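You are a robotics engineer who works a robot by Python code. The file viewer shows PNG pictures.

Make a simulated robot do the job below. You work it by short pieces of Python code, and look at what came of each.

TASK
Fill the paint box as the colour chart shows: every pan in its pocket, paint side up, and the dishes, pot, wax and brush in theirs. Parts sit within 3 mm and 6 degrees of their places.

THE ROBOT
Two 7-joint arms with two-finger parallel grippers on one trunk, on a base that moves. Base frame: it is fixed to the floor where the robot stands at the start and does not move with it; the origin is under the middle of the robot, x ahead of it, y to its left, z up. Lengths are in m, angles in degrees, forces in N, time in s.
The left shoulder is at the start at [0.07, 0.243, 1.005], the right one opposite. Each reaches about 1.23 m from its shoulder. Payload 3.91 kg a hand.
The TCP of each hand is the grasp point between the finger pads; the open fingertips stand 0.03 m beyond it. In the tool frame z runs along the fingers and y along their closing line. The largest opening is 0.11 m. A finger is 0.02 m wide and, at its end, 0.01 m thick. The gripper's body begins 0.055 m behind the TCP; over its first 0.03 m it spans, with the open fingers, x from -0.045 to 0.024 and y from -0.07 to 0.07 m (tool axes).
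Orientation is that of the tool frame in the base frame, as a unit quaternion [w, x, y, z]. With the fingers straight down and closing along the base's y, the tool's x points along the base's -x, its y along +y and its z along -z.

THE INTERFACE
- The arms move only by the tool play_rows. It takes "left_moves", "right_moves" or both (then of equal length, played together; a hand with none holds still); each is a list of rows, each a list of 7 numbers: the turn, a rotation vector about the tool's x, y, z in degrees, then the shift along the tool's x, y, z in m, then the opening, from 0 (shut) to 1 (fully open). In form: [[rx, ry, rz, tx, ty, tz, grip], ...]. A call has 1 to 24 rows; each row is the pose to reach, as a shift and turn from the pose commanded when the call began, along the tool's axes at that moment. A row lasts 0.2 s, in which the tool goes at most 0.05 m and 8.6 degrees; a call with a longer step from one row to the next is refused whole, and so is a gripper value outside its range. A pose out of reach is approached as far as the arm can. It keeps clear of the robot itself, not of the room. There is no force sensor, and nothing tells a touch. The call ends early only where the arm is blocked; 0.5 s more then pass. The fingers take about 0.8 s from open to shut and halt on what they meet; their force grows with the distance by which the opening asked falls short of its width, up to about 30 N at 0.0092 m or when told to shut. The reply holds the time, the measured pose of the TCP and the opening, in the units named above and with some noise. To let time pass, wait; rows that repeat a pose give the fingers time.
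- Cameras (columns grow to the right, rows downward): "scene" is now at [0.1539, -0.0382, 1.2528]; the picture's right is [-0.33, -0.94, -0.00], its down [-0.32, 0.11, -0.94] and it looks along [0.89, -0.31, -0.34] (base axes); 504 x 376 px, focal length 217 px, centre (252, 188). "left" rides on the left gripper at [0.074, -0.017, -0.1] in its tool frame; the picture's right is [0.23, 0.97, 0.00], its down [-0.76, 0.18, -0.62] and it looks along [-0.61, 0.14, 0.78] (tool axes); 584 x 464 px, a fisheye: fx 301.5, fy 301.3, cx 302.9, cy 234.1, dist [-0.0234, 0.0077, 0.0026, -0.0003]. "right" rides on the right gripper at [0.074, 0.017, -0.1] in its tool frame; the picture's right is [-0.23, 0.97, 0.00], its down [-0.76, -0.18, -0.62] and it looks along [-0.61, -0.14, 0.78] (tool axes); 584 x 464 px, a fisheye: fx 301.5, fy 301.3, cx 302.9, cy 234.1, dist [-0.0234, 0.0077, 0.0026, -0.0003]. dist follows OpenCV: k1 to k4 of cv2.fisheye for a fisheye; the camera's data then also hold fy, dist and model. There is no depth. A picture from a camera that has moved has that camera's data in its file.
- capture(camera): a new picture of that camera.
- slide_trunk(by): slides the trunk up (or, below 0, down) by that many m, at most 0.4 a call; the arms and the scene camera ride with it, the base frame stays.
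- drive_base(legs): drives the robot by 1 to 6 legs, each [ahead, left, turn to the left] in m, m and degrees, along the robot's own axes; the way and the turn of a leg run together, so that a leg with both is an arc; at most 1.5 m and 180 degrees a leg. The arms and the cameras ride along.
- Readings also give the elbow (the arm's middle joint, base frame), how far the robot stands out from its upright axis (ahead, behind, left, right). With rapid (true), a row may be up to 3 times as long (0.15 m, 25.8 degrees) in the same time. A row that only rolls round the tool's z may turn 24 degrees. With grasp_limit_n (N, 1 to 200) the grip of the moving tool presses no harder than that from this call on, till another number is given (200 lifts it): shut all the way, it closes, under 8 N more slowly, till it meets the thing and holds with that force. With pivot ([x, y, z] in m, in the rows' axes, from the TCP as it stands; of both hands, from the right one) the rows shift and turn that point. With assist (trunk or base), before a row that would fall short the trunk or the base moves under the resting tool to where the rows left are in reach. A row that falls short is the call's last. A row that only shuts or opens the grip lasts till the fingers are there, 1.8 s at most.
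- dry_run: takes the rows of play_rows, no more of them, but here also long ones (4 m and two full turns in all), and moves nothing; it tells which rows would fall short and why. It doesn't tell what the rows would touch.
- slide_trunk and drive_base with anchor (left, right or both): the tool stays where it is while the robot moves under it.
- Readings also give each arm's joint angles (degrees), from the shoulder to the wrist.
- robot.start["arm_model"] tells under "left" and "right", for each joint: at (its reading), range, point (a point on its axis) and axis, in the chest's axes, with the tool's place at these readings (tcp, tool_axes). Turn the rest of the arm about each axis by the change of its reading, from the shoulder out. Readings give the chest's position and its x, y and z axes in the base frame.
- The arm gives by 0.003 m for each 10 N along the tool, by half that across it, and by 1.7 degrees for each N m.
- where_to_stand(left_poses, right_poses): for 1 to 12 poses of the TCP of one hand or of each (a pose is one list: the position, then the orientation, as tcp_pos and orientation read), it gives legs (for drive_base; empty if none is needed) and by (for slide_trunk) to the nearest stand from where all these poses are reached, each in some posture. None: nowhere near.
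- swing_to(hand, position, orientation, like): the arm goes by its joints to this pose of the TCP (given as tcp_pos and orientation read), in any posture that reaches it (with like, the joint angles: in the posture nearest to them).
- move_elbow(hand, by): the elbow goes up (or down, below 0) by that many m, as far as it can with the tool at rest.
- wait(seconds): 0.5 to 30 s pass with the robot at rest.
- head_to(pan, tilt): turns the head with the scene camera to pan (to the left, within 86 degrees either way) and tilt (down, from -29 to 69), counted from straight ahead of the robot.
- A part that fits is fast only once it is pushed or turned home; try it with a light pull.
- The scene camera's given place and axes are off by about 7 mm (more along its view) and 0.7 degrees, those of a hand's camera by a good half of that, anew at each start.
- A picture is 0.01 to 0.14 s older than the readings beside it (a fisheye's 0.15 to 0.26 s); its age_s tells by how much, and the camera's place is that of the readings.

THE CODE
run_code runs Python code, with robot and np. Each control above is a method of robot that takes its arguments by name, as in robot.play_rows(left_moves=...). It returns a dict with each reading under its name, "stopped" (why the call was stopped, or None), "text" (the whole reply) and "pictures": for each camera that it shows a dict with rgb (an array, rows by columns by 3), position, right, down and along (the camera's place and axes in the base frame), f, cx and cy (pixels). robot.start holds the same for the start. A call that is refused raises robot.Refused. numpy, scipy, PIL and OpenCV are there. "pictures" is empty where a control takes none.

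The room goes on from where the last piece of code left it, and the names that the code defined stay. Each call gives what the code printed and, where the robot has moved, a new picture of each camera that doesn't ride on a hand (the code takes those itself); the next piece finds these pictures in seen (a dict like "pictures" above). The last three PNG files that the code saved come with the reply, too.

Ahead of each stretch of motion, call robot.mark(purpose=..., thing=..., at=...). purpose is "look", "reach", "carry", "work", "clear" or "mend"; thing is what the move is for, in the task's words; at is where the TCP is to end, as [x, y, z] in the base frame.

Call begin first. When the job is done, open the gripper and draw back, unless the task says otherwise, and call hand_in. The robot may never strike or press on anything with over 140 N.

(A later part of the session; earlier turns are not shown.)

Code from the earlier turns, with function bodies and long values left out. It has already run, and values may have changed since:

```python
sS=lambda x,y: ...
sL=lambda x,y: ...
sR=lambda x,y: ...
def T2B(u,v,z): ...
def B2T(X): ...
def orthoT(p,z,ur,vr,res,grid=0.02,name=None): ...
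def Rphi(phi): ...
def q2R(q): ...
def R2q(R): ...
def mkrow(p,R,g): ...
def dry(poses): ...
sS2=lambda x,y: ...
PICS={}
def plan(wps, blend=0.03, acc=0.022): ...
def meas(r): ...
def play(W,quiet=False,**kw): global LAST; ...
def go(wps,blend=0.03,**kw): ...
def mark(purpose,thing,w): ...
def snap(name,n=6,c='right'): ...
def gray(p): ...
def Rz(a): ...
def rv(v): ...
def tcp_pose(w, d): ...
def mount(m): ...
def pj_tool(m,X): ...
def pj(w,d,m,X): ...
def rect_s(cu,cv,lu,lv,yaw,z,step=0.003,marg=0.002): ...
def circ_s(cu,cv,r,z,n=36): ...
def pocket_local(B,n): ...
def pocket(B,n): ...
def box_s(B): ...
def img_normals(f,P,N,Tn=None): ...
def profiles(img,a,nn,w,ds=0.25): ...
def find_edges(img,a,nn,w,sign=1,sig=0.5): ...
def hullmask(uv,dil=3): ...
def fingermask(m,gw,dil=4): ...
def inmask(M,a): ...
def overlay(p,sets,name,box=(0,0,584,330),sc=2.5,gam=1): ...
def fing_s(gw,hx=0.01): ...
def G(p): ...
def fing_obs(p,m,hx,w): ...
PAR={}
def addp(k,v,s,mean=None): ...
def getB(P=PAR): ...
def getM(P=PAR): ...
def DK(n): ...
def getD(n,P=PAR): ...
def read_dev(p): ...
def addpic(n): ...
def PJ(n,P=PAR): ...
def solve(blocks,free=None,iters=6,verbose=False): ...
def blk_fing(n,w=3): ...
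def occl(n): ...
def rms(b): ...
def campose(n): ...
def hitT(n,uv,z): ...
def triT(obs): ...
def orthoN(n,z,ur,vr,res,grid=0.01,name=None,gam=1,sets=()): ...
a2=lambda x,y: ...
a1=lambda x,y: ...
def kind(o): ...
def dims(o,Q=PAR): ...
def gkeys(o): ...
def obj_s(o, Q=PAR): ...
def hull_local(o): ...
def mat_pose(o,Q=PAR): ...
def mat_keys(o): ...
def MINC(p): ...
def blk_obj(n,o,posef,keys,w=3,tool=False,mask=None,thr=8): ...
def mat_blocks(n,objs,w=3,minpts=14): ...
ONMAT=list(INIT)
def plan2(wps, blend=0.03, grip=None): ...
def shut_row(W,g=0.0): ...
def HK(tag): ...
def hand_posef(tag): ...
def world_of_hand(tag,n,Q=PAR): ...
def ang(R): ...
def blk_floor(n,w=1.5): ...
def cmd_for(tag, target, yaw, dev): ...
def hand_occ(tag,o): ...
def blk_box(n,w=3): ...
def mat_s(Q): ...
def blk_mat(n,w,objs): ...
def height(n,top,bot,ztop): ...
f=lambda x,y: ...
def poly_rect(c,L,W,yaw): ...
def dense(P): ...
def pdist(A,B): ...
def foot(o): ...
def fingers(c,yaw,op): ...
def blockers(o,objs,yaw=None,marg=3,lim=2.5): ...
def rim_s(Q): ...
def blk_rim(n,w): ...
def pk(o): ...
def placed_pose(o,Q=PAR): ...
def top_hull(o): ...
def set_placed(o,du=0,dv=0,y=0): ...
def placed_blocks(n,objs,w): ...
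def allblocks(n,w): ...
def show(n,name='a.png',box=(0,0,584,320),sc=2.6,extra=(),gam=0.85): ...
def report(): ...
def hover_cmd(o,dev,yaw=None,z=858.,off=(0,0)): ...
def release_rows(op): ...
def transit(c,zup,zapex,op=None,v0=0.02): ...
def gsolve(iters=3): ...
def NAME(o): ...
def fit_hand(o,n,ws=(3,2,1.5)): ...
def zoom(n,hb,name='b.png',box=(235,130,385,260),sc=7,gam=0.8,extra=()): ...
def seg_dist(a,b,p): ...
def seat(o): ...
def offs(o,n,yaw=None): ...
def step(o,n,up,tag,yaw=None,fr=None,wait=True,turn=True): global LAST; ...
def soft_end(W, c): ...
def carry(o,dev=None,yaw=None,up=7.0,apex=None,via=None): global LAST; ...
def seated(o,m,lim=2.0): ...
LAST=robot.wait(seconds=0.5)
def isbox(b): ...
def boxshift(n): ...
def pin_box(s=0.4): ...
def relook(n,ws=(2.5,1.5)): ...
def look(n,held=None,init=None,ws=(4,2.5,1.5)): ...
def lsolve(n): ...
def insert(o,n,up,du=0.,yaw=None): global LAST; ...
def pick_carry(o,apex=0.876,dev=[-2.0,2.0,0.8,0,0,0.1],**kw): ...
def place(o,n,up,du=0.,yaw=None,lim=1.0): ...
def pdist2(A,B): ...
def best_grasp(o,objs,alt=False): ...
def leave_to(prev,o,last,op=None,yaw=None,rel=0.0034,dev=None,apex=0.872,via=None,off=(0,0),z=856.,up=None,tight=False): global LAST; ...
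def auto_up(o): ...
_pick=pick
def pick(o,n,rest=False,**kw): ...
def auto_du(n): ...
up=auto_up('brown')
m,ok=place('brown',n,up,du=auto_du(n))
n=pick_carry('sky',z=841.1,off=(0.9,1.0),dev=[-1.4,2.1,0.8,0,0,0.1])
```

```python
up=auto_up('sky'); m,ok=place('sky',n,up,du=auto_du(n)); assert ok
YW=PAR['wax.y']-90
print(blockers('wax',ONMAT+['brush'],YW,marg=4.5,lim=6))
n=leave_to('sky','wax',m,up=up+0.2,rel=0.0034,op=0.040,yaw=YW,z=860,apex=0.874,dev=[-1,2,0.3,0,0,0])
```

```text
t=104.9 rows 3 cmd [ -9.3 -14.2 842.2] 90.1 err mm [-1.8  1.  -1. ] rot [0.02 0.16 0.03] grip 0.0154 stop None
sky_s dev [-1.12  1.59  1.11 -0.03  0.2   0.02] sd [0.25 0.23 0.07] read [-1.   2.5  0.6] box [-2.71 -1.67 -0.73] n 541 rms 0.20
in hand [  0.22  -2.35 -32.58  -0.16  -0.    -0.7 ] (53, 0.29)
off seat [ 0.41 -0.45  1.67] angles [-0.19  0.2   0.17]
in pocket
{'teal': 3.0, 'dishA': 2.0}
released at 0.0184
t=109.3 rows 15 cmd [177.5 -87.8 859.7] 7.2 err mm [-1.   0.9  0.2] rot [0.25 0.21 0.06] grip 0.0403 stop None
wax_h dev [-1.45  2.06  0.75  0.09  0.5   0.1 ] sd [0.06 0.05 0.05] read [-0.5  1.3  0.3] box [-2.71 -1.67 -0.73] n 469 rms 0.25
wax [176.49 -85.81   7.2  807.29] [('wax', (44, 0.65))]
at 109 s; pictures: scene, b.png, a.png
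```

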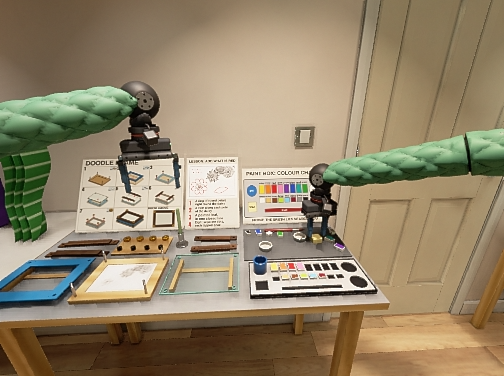

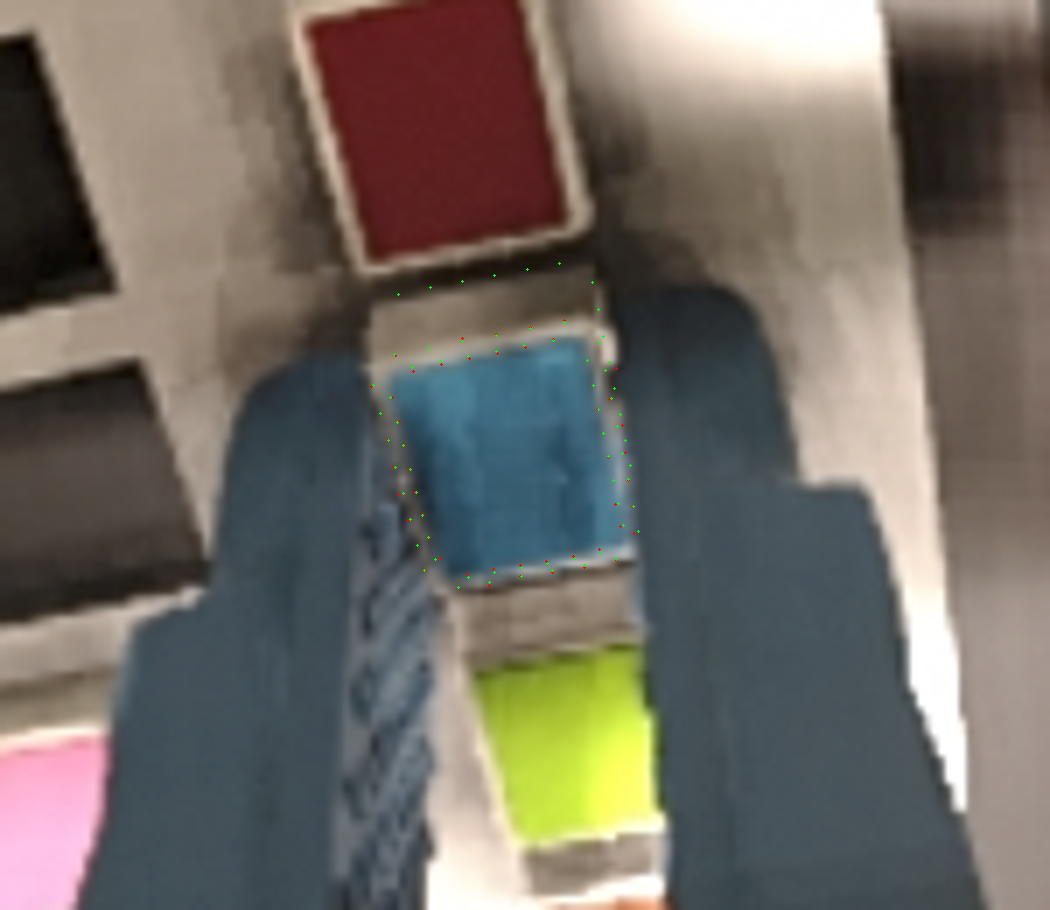

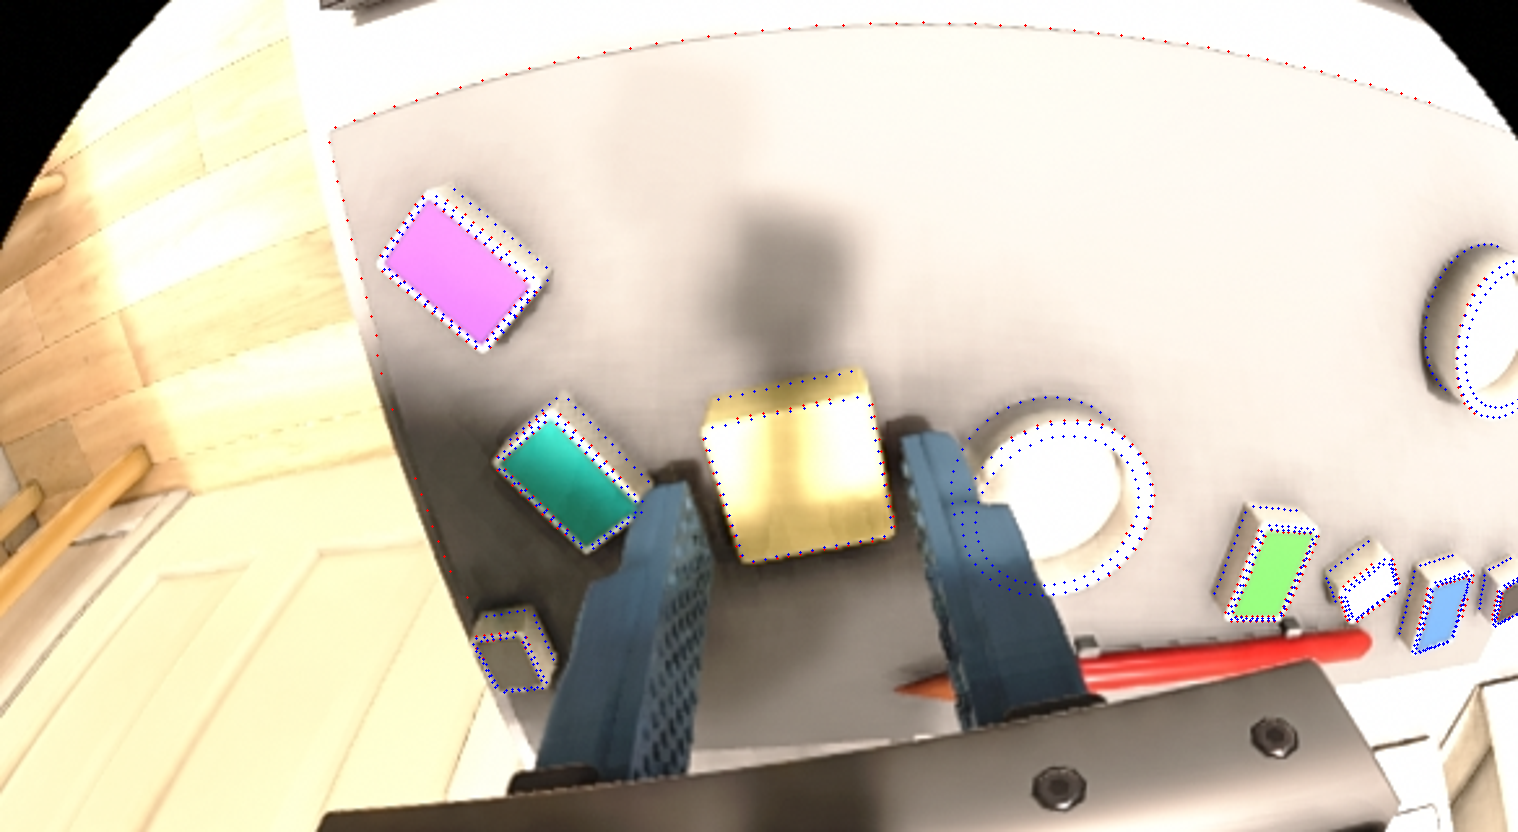

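```python
hb=pick('wax','wax_h',z=845.,yaw=YW); zoom('wax_g',hb,'c.png',box=(220,110,400,270),sc=6)
print(LAST['right_grip_width']); assert abs(LAST['right_grip_width']-0.033)<0.0016
PAR['Bv']=-1.5; PAR['Bu']=-2.3
YP=PAR['Byaw']-90
n=carry('wax',yaw=YP,up=7.5,dev=[-1.2,2.0,0.8,0,0.2,0.1],apex=0.879,via=(-0.028,0.06))
```

```text
correction mm [  0.46  -0.05 -15.2 ] deg -0.1
t=111.3 rows 4 cmd [178.  -87.9 844.5] 7.1 err mm [-1.6  1.1 -0.9] rot [ 0.23 -0.02  0.04] grip 0.0336 stop None
wax_g dev [-1.89  2.52 -0.5   0.18  0.2  -0.09] sd [0.05 0.06 0.05] read [-1.9  1.7 -0.1] box [-2.71 -1.67 -0.73] n 355 rms 0.25
in hand [  0.26  -0.01 -36.57   0.91  -0.01  -0.46] (46, 0.48)
TCP z at grasp 843.99
0.0336
t=114.3 rows 13 cmd [-29.1 130.  852.3] -0.4 err mm [-2.4  0.8  1.6] rot [0.13 0.1  0.04] grip 0.0333 stop None
wax_p dev [-2.23  1.53  0.63 -0.03  0.13  0.04] sd [0.4  0.37 0.24] read [-1.9  1.3  1.2] box [-2.22 -1.56 -0.7 ] n 620 rms 0.39
in hand [ -0.09   0.06 -36.65   0.17  -0.02   1.53] (35, 0.37)
off seat [-0.94 -0.06  7.25] angles [-0.05 -0.04  1.93]
at 115 s; pictures: scene, c.png, b.png, a.png
```

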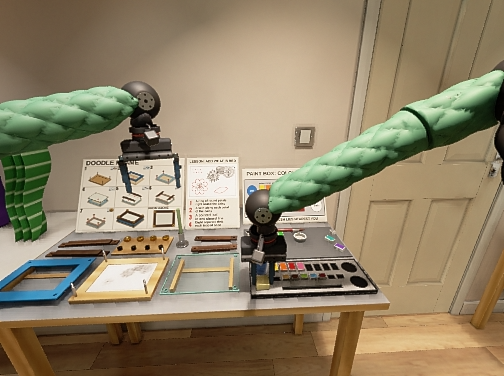

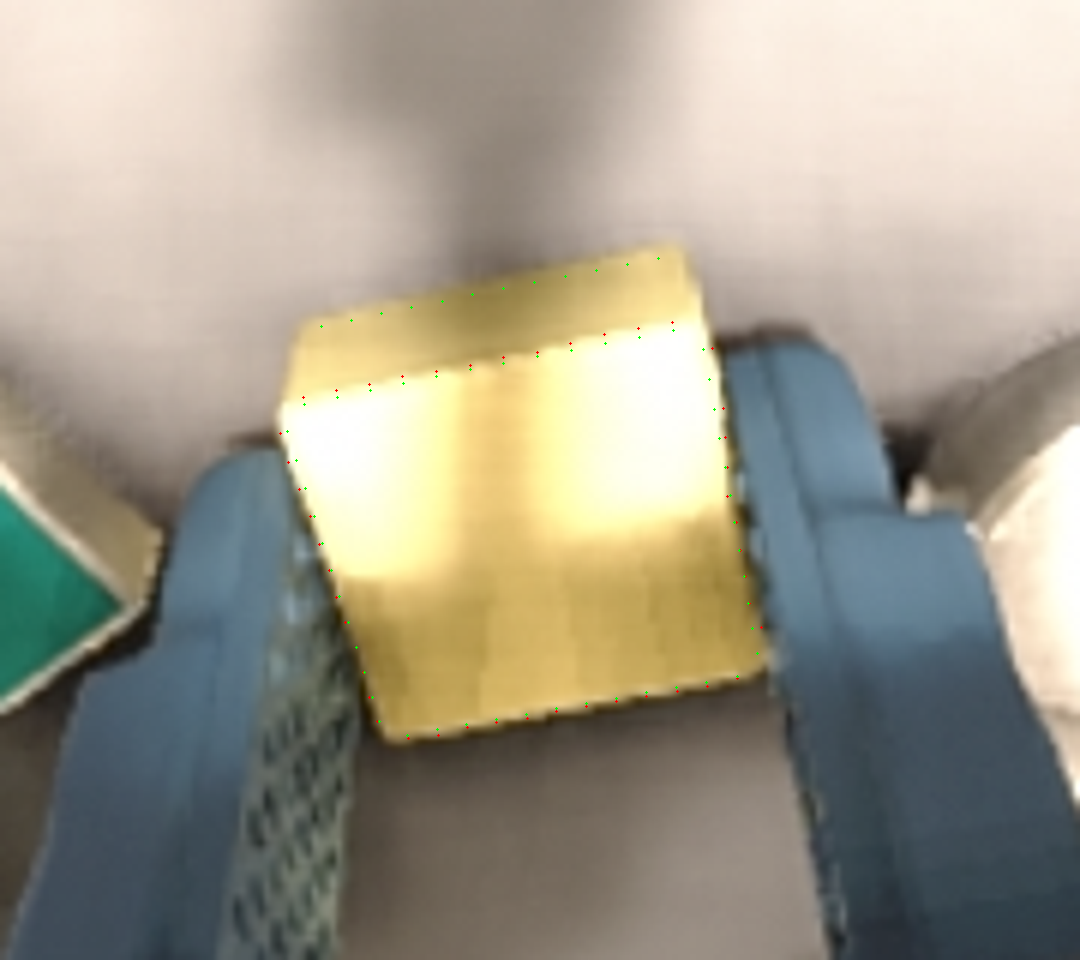

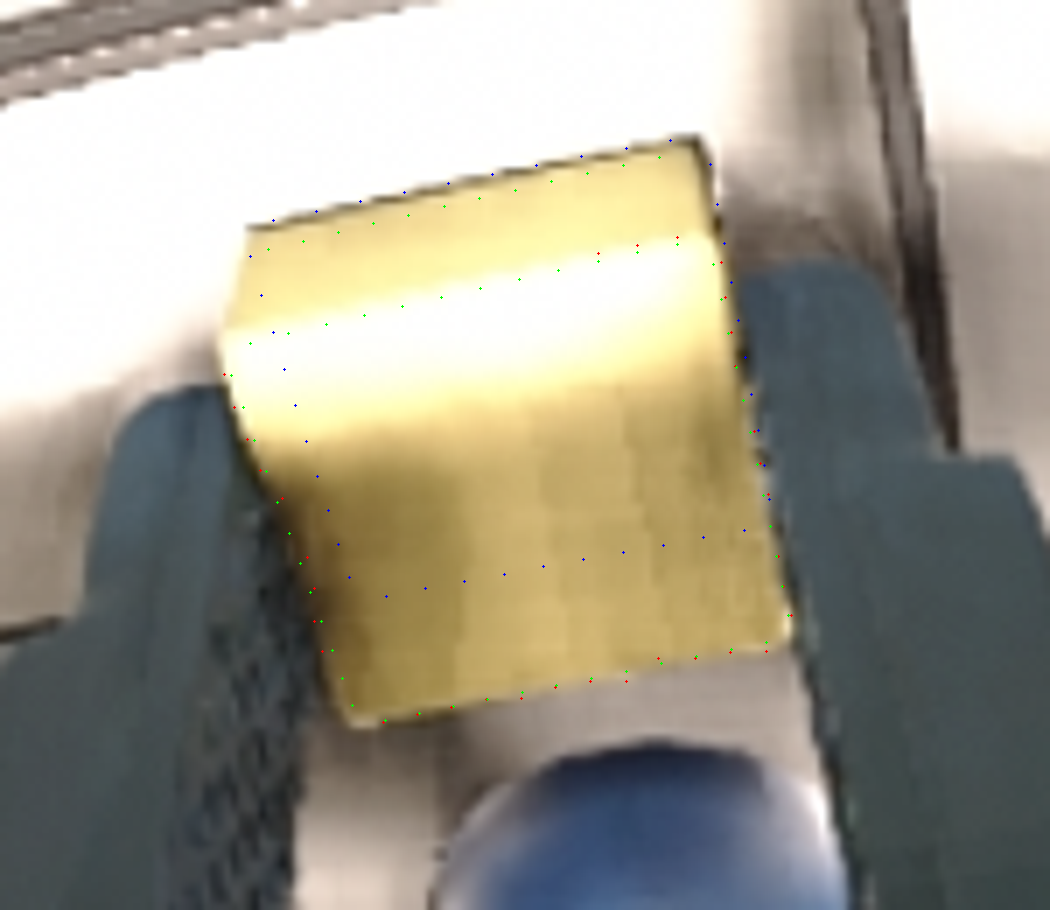

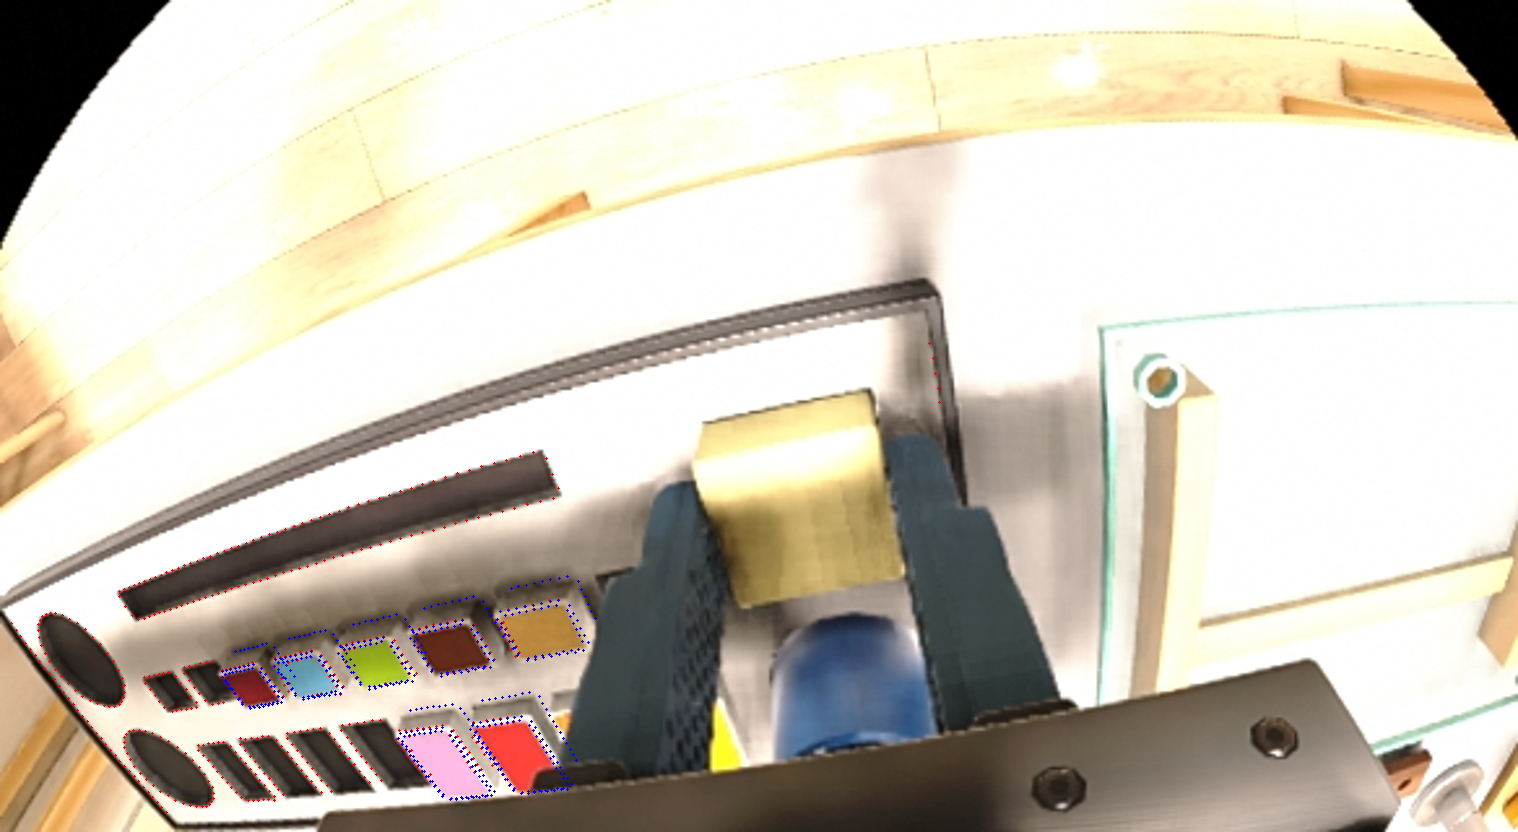

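```python
PAR['Wwax']=33.5; addp('wax.h5',-0.1,0.2); addp('wax.h0',0.1,0.2)
hb=fit_hand('wax',n); print(offs('wax',n,YP))
m=step('wax',n,6.2,'m',yaw=YP)
```

```text
in hand [  0.05  -0.14 -36.66   0.27  -0.09  -0.02] (41, 0.57)
(array([-1.1382, -0.1994,  7.248 ]), array([-0.1272, -0.1422,  0.3836]))
t=115.4 rows 2 cmd [-27.9 130.2 851.2] -0.4 err mm [-1.4  1.8  0.7] rot [0.   0.   0.04] grip 0.0333 stop None
wax_m dev [-1.85  2.15  0.66 -0.06  0.12  0.02] sd [0.4  0.38 0.28] read [-1.4  2.4  0.8] box [-2.12 -1.51 -0.67] n 636 rms 0.37
in hand [  0.06  -0.08 -36.65   0.32  -0.1   -0.  ] (41, 0.45)
off seat [0.41 0.55 6.23] angles [-0.16 -0.19  0.37]
at 116 s; pictures: scene, b.png
```

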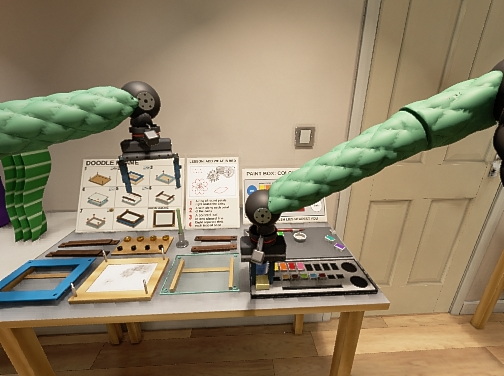

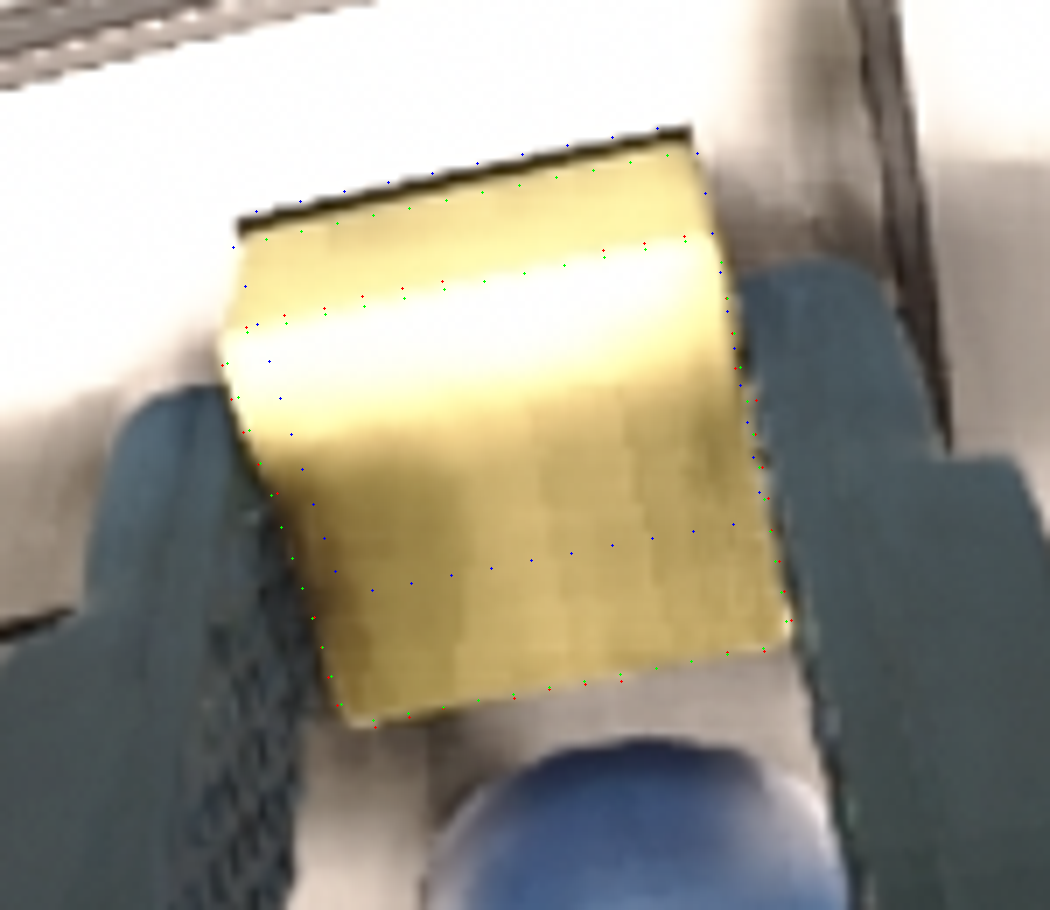

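```python
m,ok=insert('wax',m,0.7,yaw=YP); assert ok
_offs=offs
n=leave_to('wax','blue',m,rel=0.0045,op=0.0378,apex=0.897)
```

```text
t=116.9 rows 3 cmd [-28.4 129.6 845.7] -0.4 err mm [-2.2  2.3  0.1] rot [0.13 0.1  0.04] grip 0.0336 stop None
wax_s dev [-2.08  2.5   0.81 -0.09 -0.    0.05] sd [0.4  0.37 0.24] read [-1.7  1.8  0.5] box [-2.02 -1.67 -0.67] n 582 rms 0.40
in hand [  0.04  -0.11 -36.64   0.24  -0.09  -0.04] (43, 0.44)
off seat [-0.28  0.52  0.86] angles [-0.18 -0.23  0.37]
in pocket
released at 0.0384
t=121.9 rows 19 cmd [237.4 117.  855.4] 101.3 err mm [-0.3  0.8  0.5] rot [ 0.32 -0.01 -0.  ] grip 0.0384 stop None
blue_h dev [-1.05  1.95  1.43  0.23  0.32  0.04] sd [0.06 0.07 0.08] read [-0.5  1.7  0.8] box [-2.01 -1.15 -0.62] n 288 rms 0.33
blue [236.18 118.77  11.39 807.29] [('blue', (80, 0.37))]
at 122 s; pictures: scene, b.png, a.png
```

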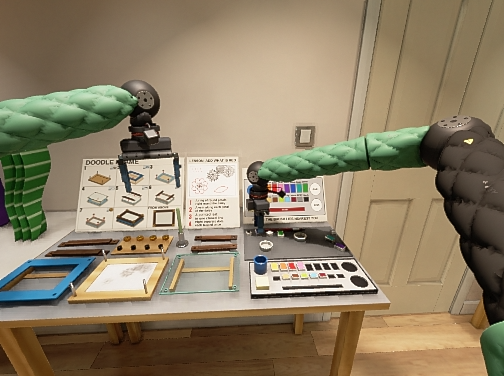

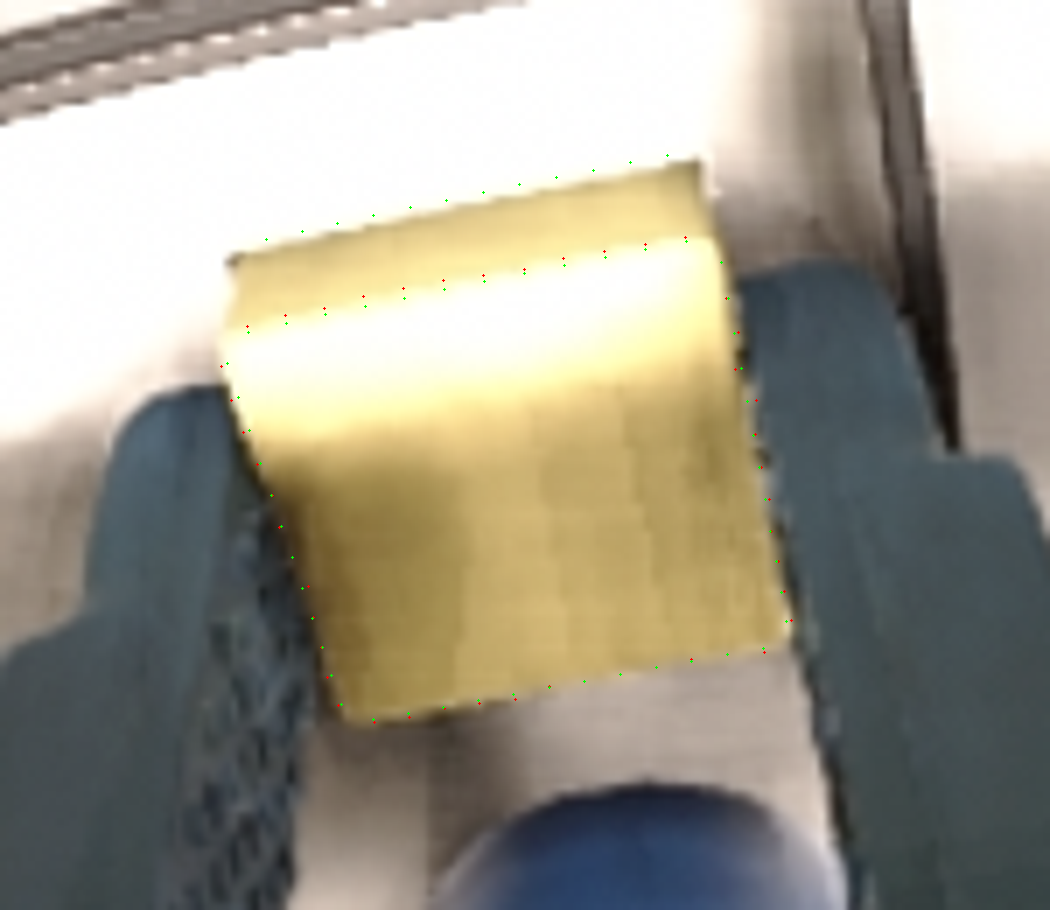

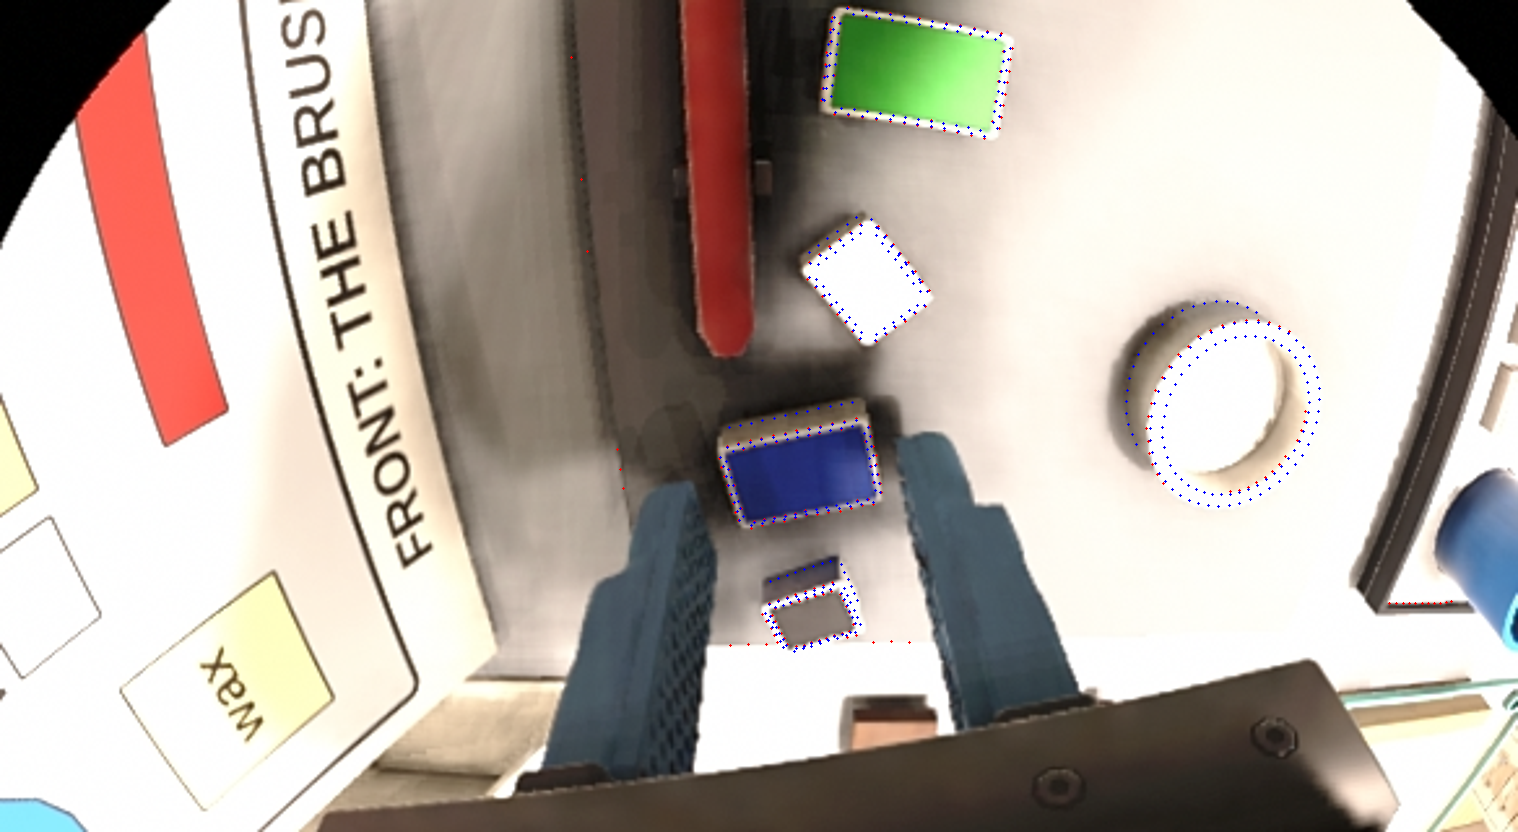

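```python
PAR['Bv']=-1.5; PAR['Bu']=-2.15; PAR['Byaw']=-0.72
n=pick_carry('blue',z=841.9,dev=[-1.8,2.1,0.8,0,0,0.1])
```

```text
correction mm [ -0.15  -0.14 -14.23] deg 0.04
t=124.2 rows 4 cmd [237.2 116.8 841.2] 101.3 err mm [-1.2 -0.6  0.9] rot [ 0.25  0.07 -0.05] grip 0.0304 stop None
blue_g dev [-0.83  0.53  0.59  0.28  0.35 -0.08] sd [0.05 0.05 0.08] read [-1.6  0.7  1.2] box [-2.15 -1.5  -0.72] n 198 rms 0.32
in hand [  0.06   0.28 -34.41   0.36  -0.06   0.08] (76, 0.29)
TCP z at grasp 841.76
t=126.6 rows 11 cmd [ 32.4 -43.2 850.1] 89.1 err mm [-1.3  1.2  0.9] rot [-0.02 -0.16  0.06] grip 0.0304 stop None
blue_p dev [-1.16  2.1   0.76 -0.02  0.03  0.14] sd [0.11 0.13 0.06] read [-1.1  1.9  1.2] box [-2.04 -1.36 -0.72] n 548 rms 0.24
in hand [  0.06   0.3  -34.42   0.31  -0.04  -0.01] (65, 0.27)
off seat [ 0.51 -0.13  7.46] angles [ 0.28 -0.02 -0.04]
at 127 s; pictures: scene, c.png, b.png, a.png
```

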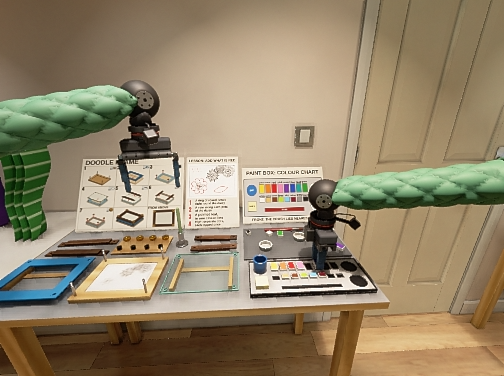

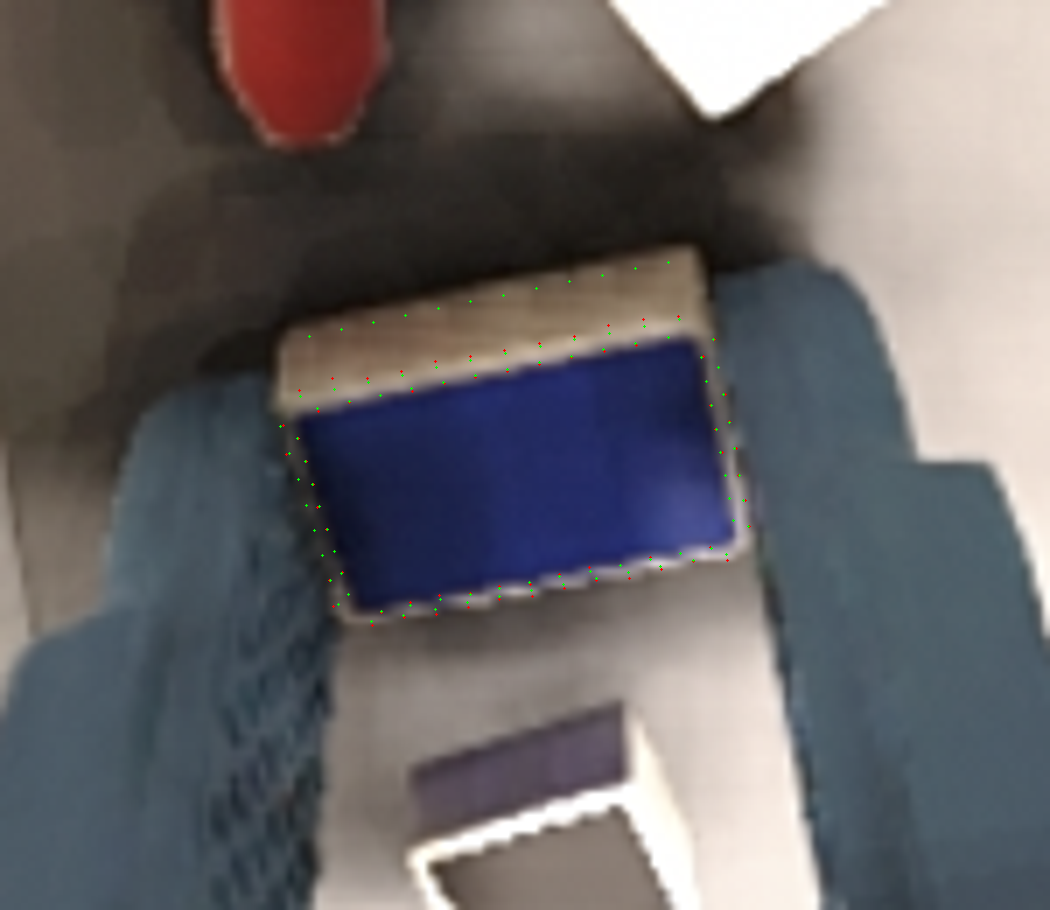

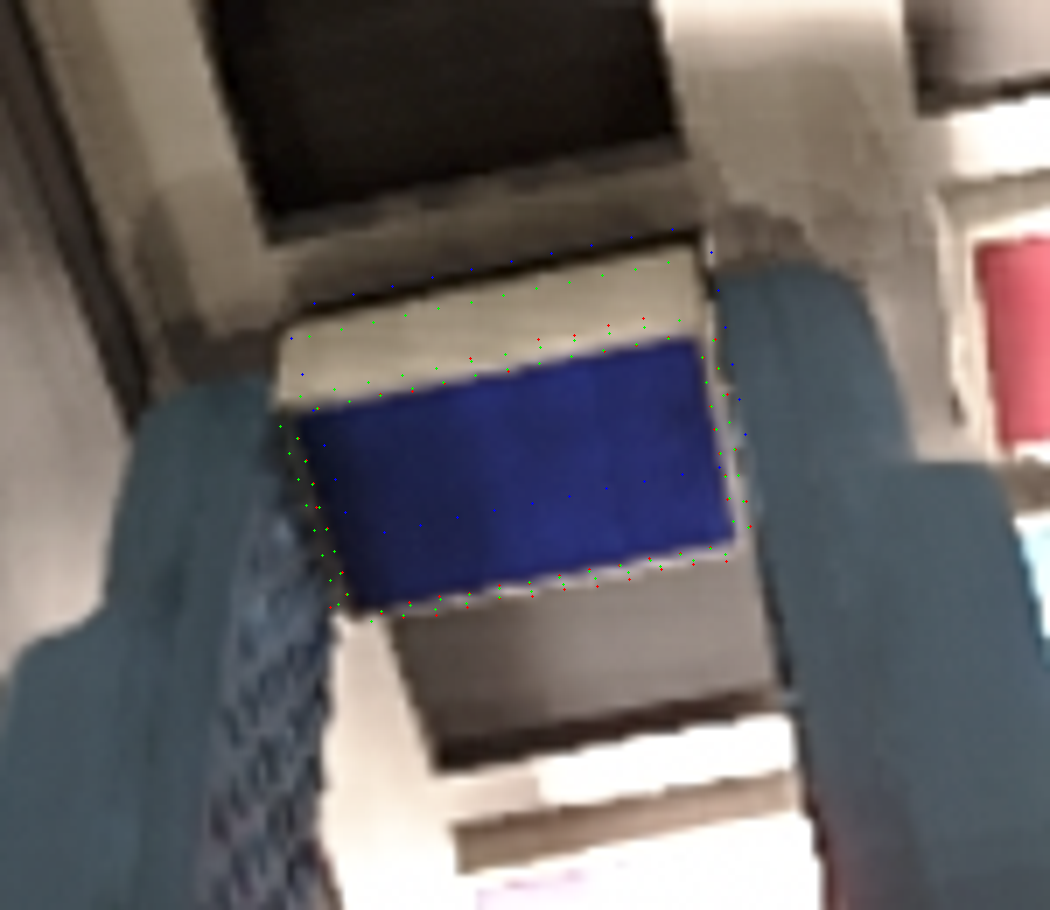

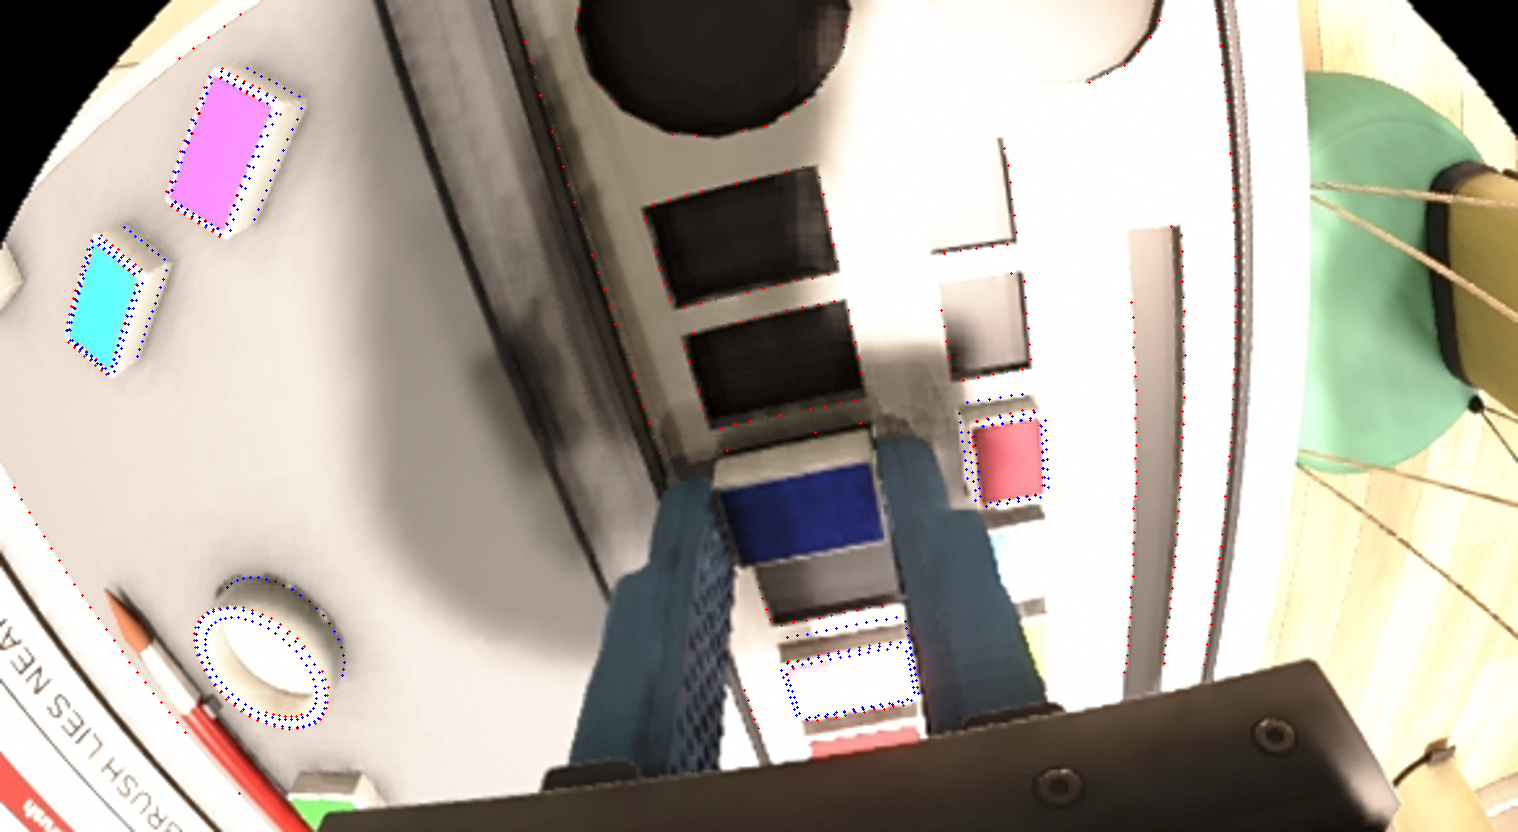

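```python
up=auto_up('blue'); m,ok=place('blue',n,up,du=0.0); assert ok
n=leave_to('blue','purple',m,up=up+0.2,op=0.0378)
```

```text
t=128.0 rows 3 cmd [ 31.9 -43.1 844.1] 89.1 err mm [-2.5  1.8  1. ] rot [ 0.07 -0.09  0.06] grip 0.0304 stop None
blue_s dev [-1.27  1.8   1.22 -0.02  0.04  0.15] sd [0.11 0.13 0.06] read [-2.   1.6  1.4] box [-2.05 -1.34 -0.72] n 508 rms 0.22
in hand [  0.07   0.31 -34.4    0.48  -0.06  -0.05] (72, 0.29)
off seat [-0.08 -0.31  1.9 ] angles [ 0.46 -0.03 -0.07]
in pocket
released at 0.0335
t=131.7 rows 9 cmd [ 123.6 -151.1  855.4] 127.6 err mm [-2.7  1.4  1.3] rot [-0.16 -0.03 -0.28] grip 0.0373 stop None
purple_h dev [-1.95  2.25  0.38 -0.15  0.01 -0.19] sd [0.06 0.08 0.11] read [-1.6  1.8  1.2] box [-2.04 -1.23 -0.71] n 326 rms 0.29
purple [ 122.43 -149.33   37.73  807.29] [('purple', (79, 0.27))]
at 132 s; pictures: scene, b.png, a.png
```

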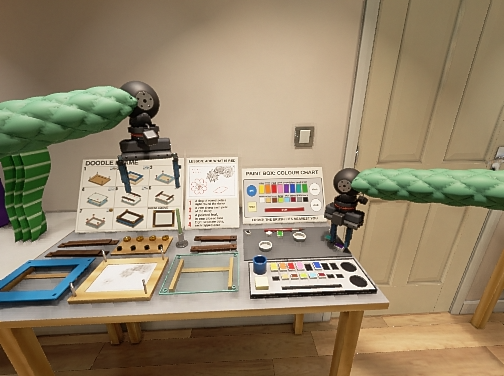

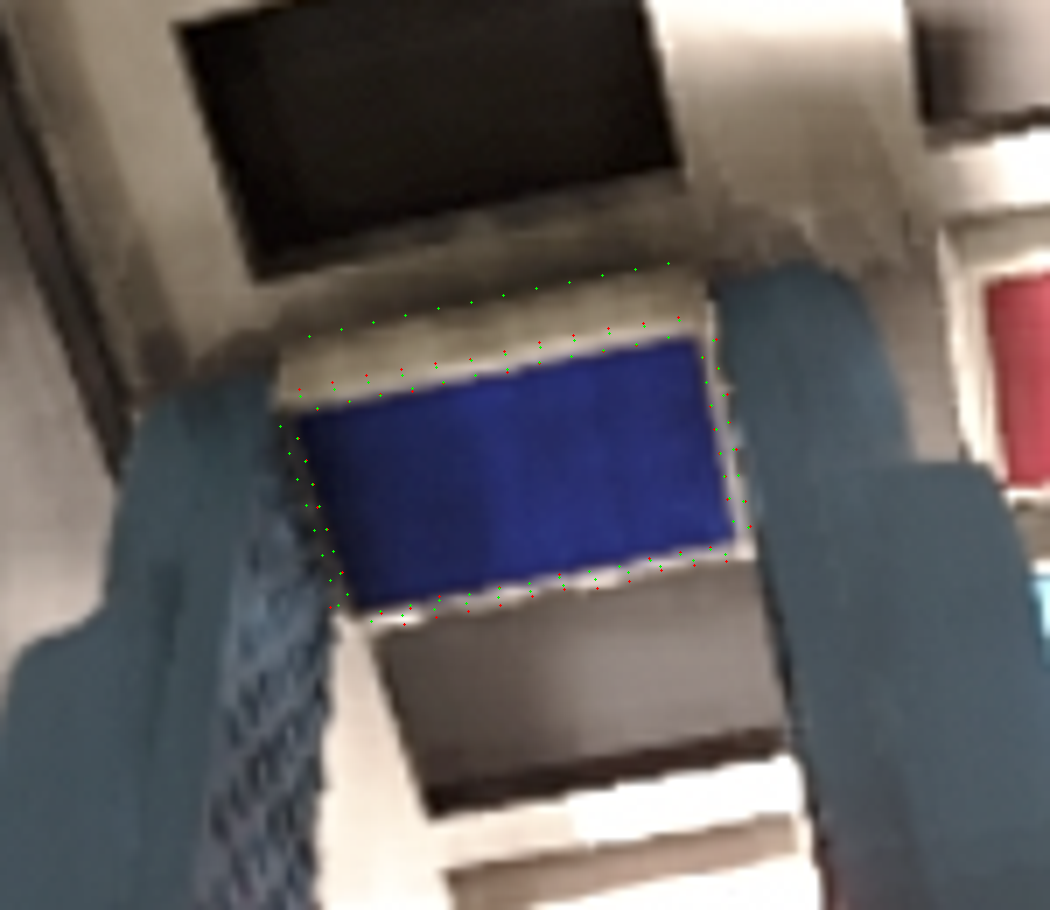

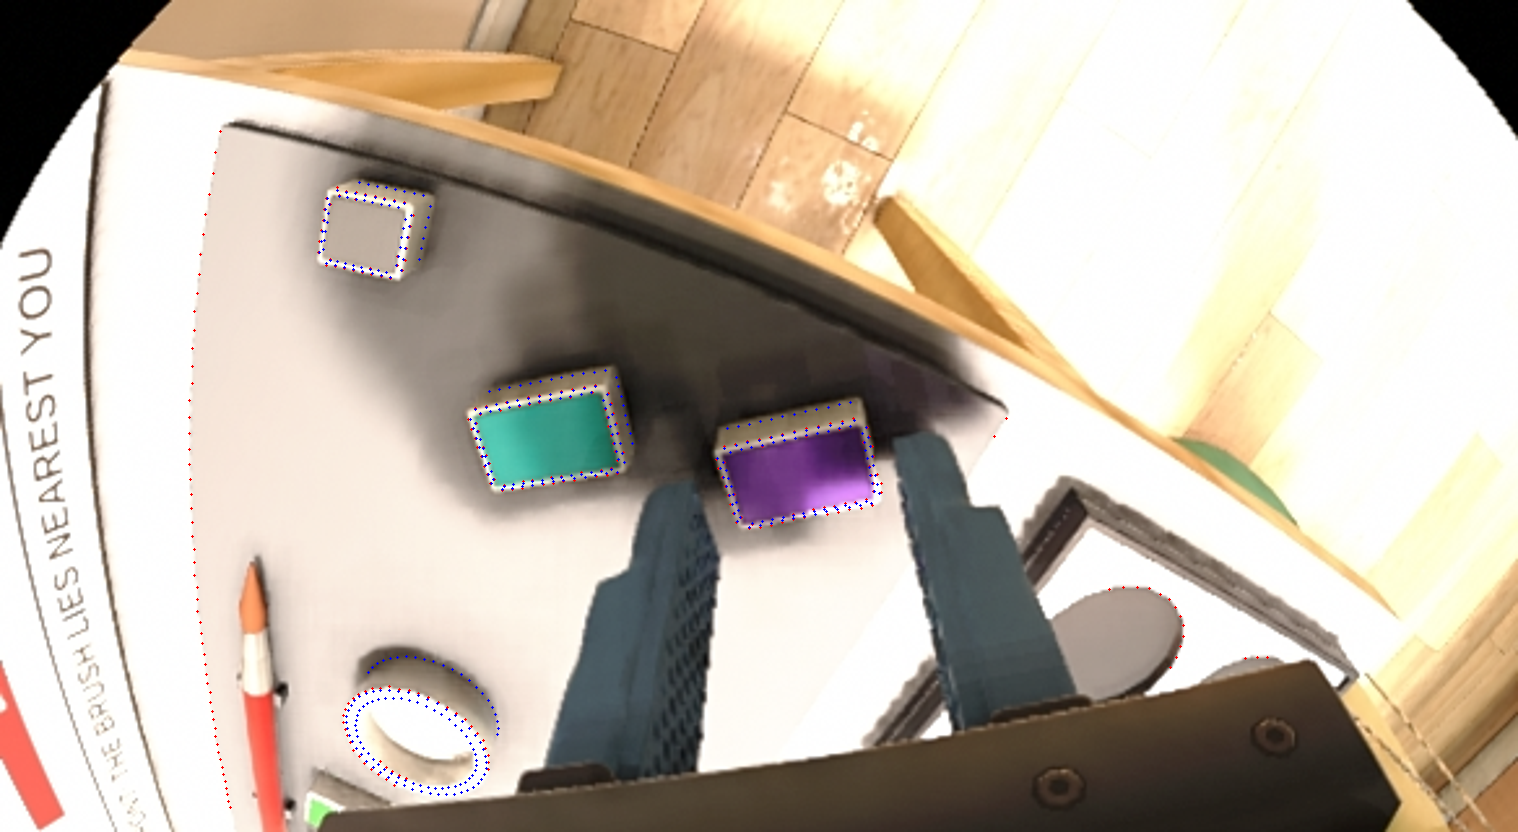

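```python
n=pick_carry('purple',z=842.0,dev=[-1.6,2.1,0.8,0,0,0.1])
```

```text
correction mm [  0.75  -0.45 -14.36] deg 0.29
t=133.8 rows 4 cmd [ 124.4 -151.6  841. ] 127.9 err mm [-1.5  1.3  0.4] rot [0.13 0.19 0.09] grip 0.0309 stop None
purple_g dev [-1.32  1.64  0.56 -0.03  0.28  0.07] sd [0.06 0.09 0.12] read [-1.4  2.3  0.5] box [-2.18 -1.31 -0.76] n 224 rms 0.27
in hand [  0.13   0.75 -34.19   0.47  -0.05   0.39] (74, 0.29)
TCP z at grasp 841.60
t=136.0 rows 10 cmd [ 32.4 -17.6 849.9] 88.8 err mm [-1.7  1.2  0.3] rot [-0.07  0.09  0.  ] grip 0.0305 stop None
purple_p dev [-1.4   2.24  0.55 -0.14  0.07  0.08] sd [0.17 0.18 0.06] read [-1.4  1.9  0.5] box [-2.05 -1.3  -0.74] n 609 rms 0.23
in hand [  0.11   0.79 -34.19   0.39  -0.08   0.1 ] (71, 0.25)
off seat [0.01 0.09 7.24] angles [ 0.25 -0.02 -0.32]
at 137 s; pictures: scene, c.png, b.png, a.png
```

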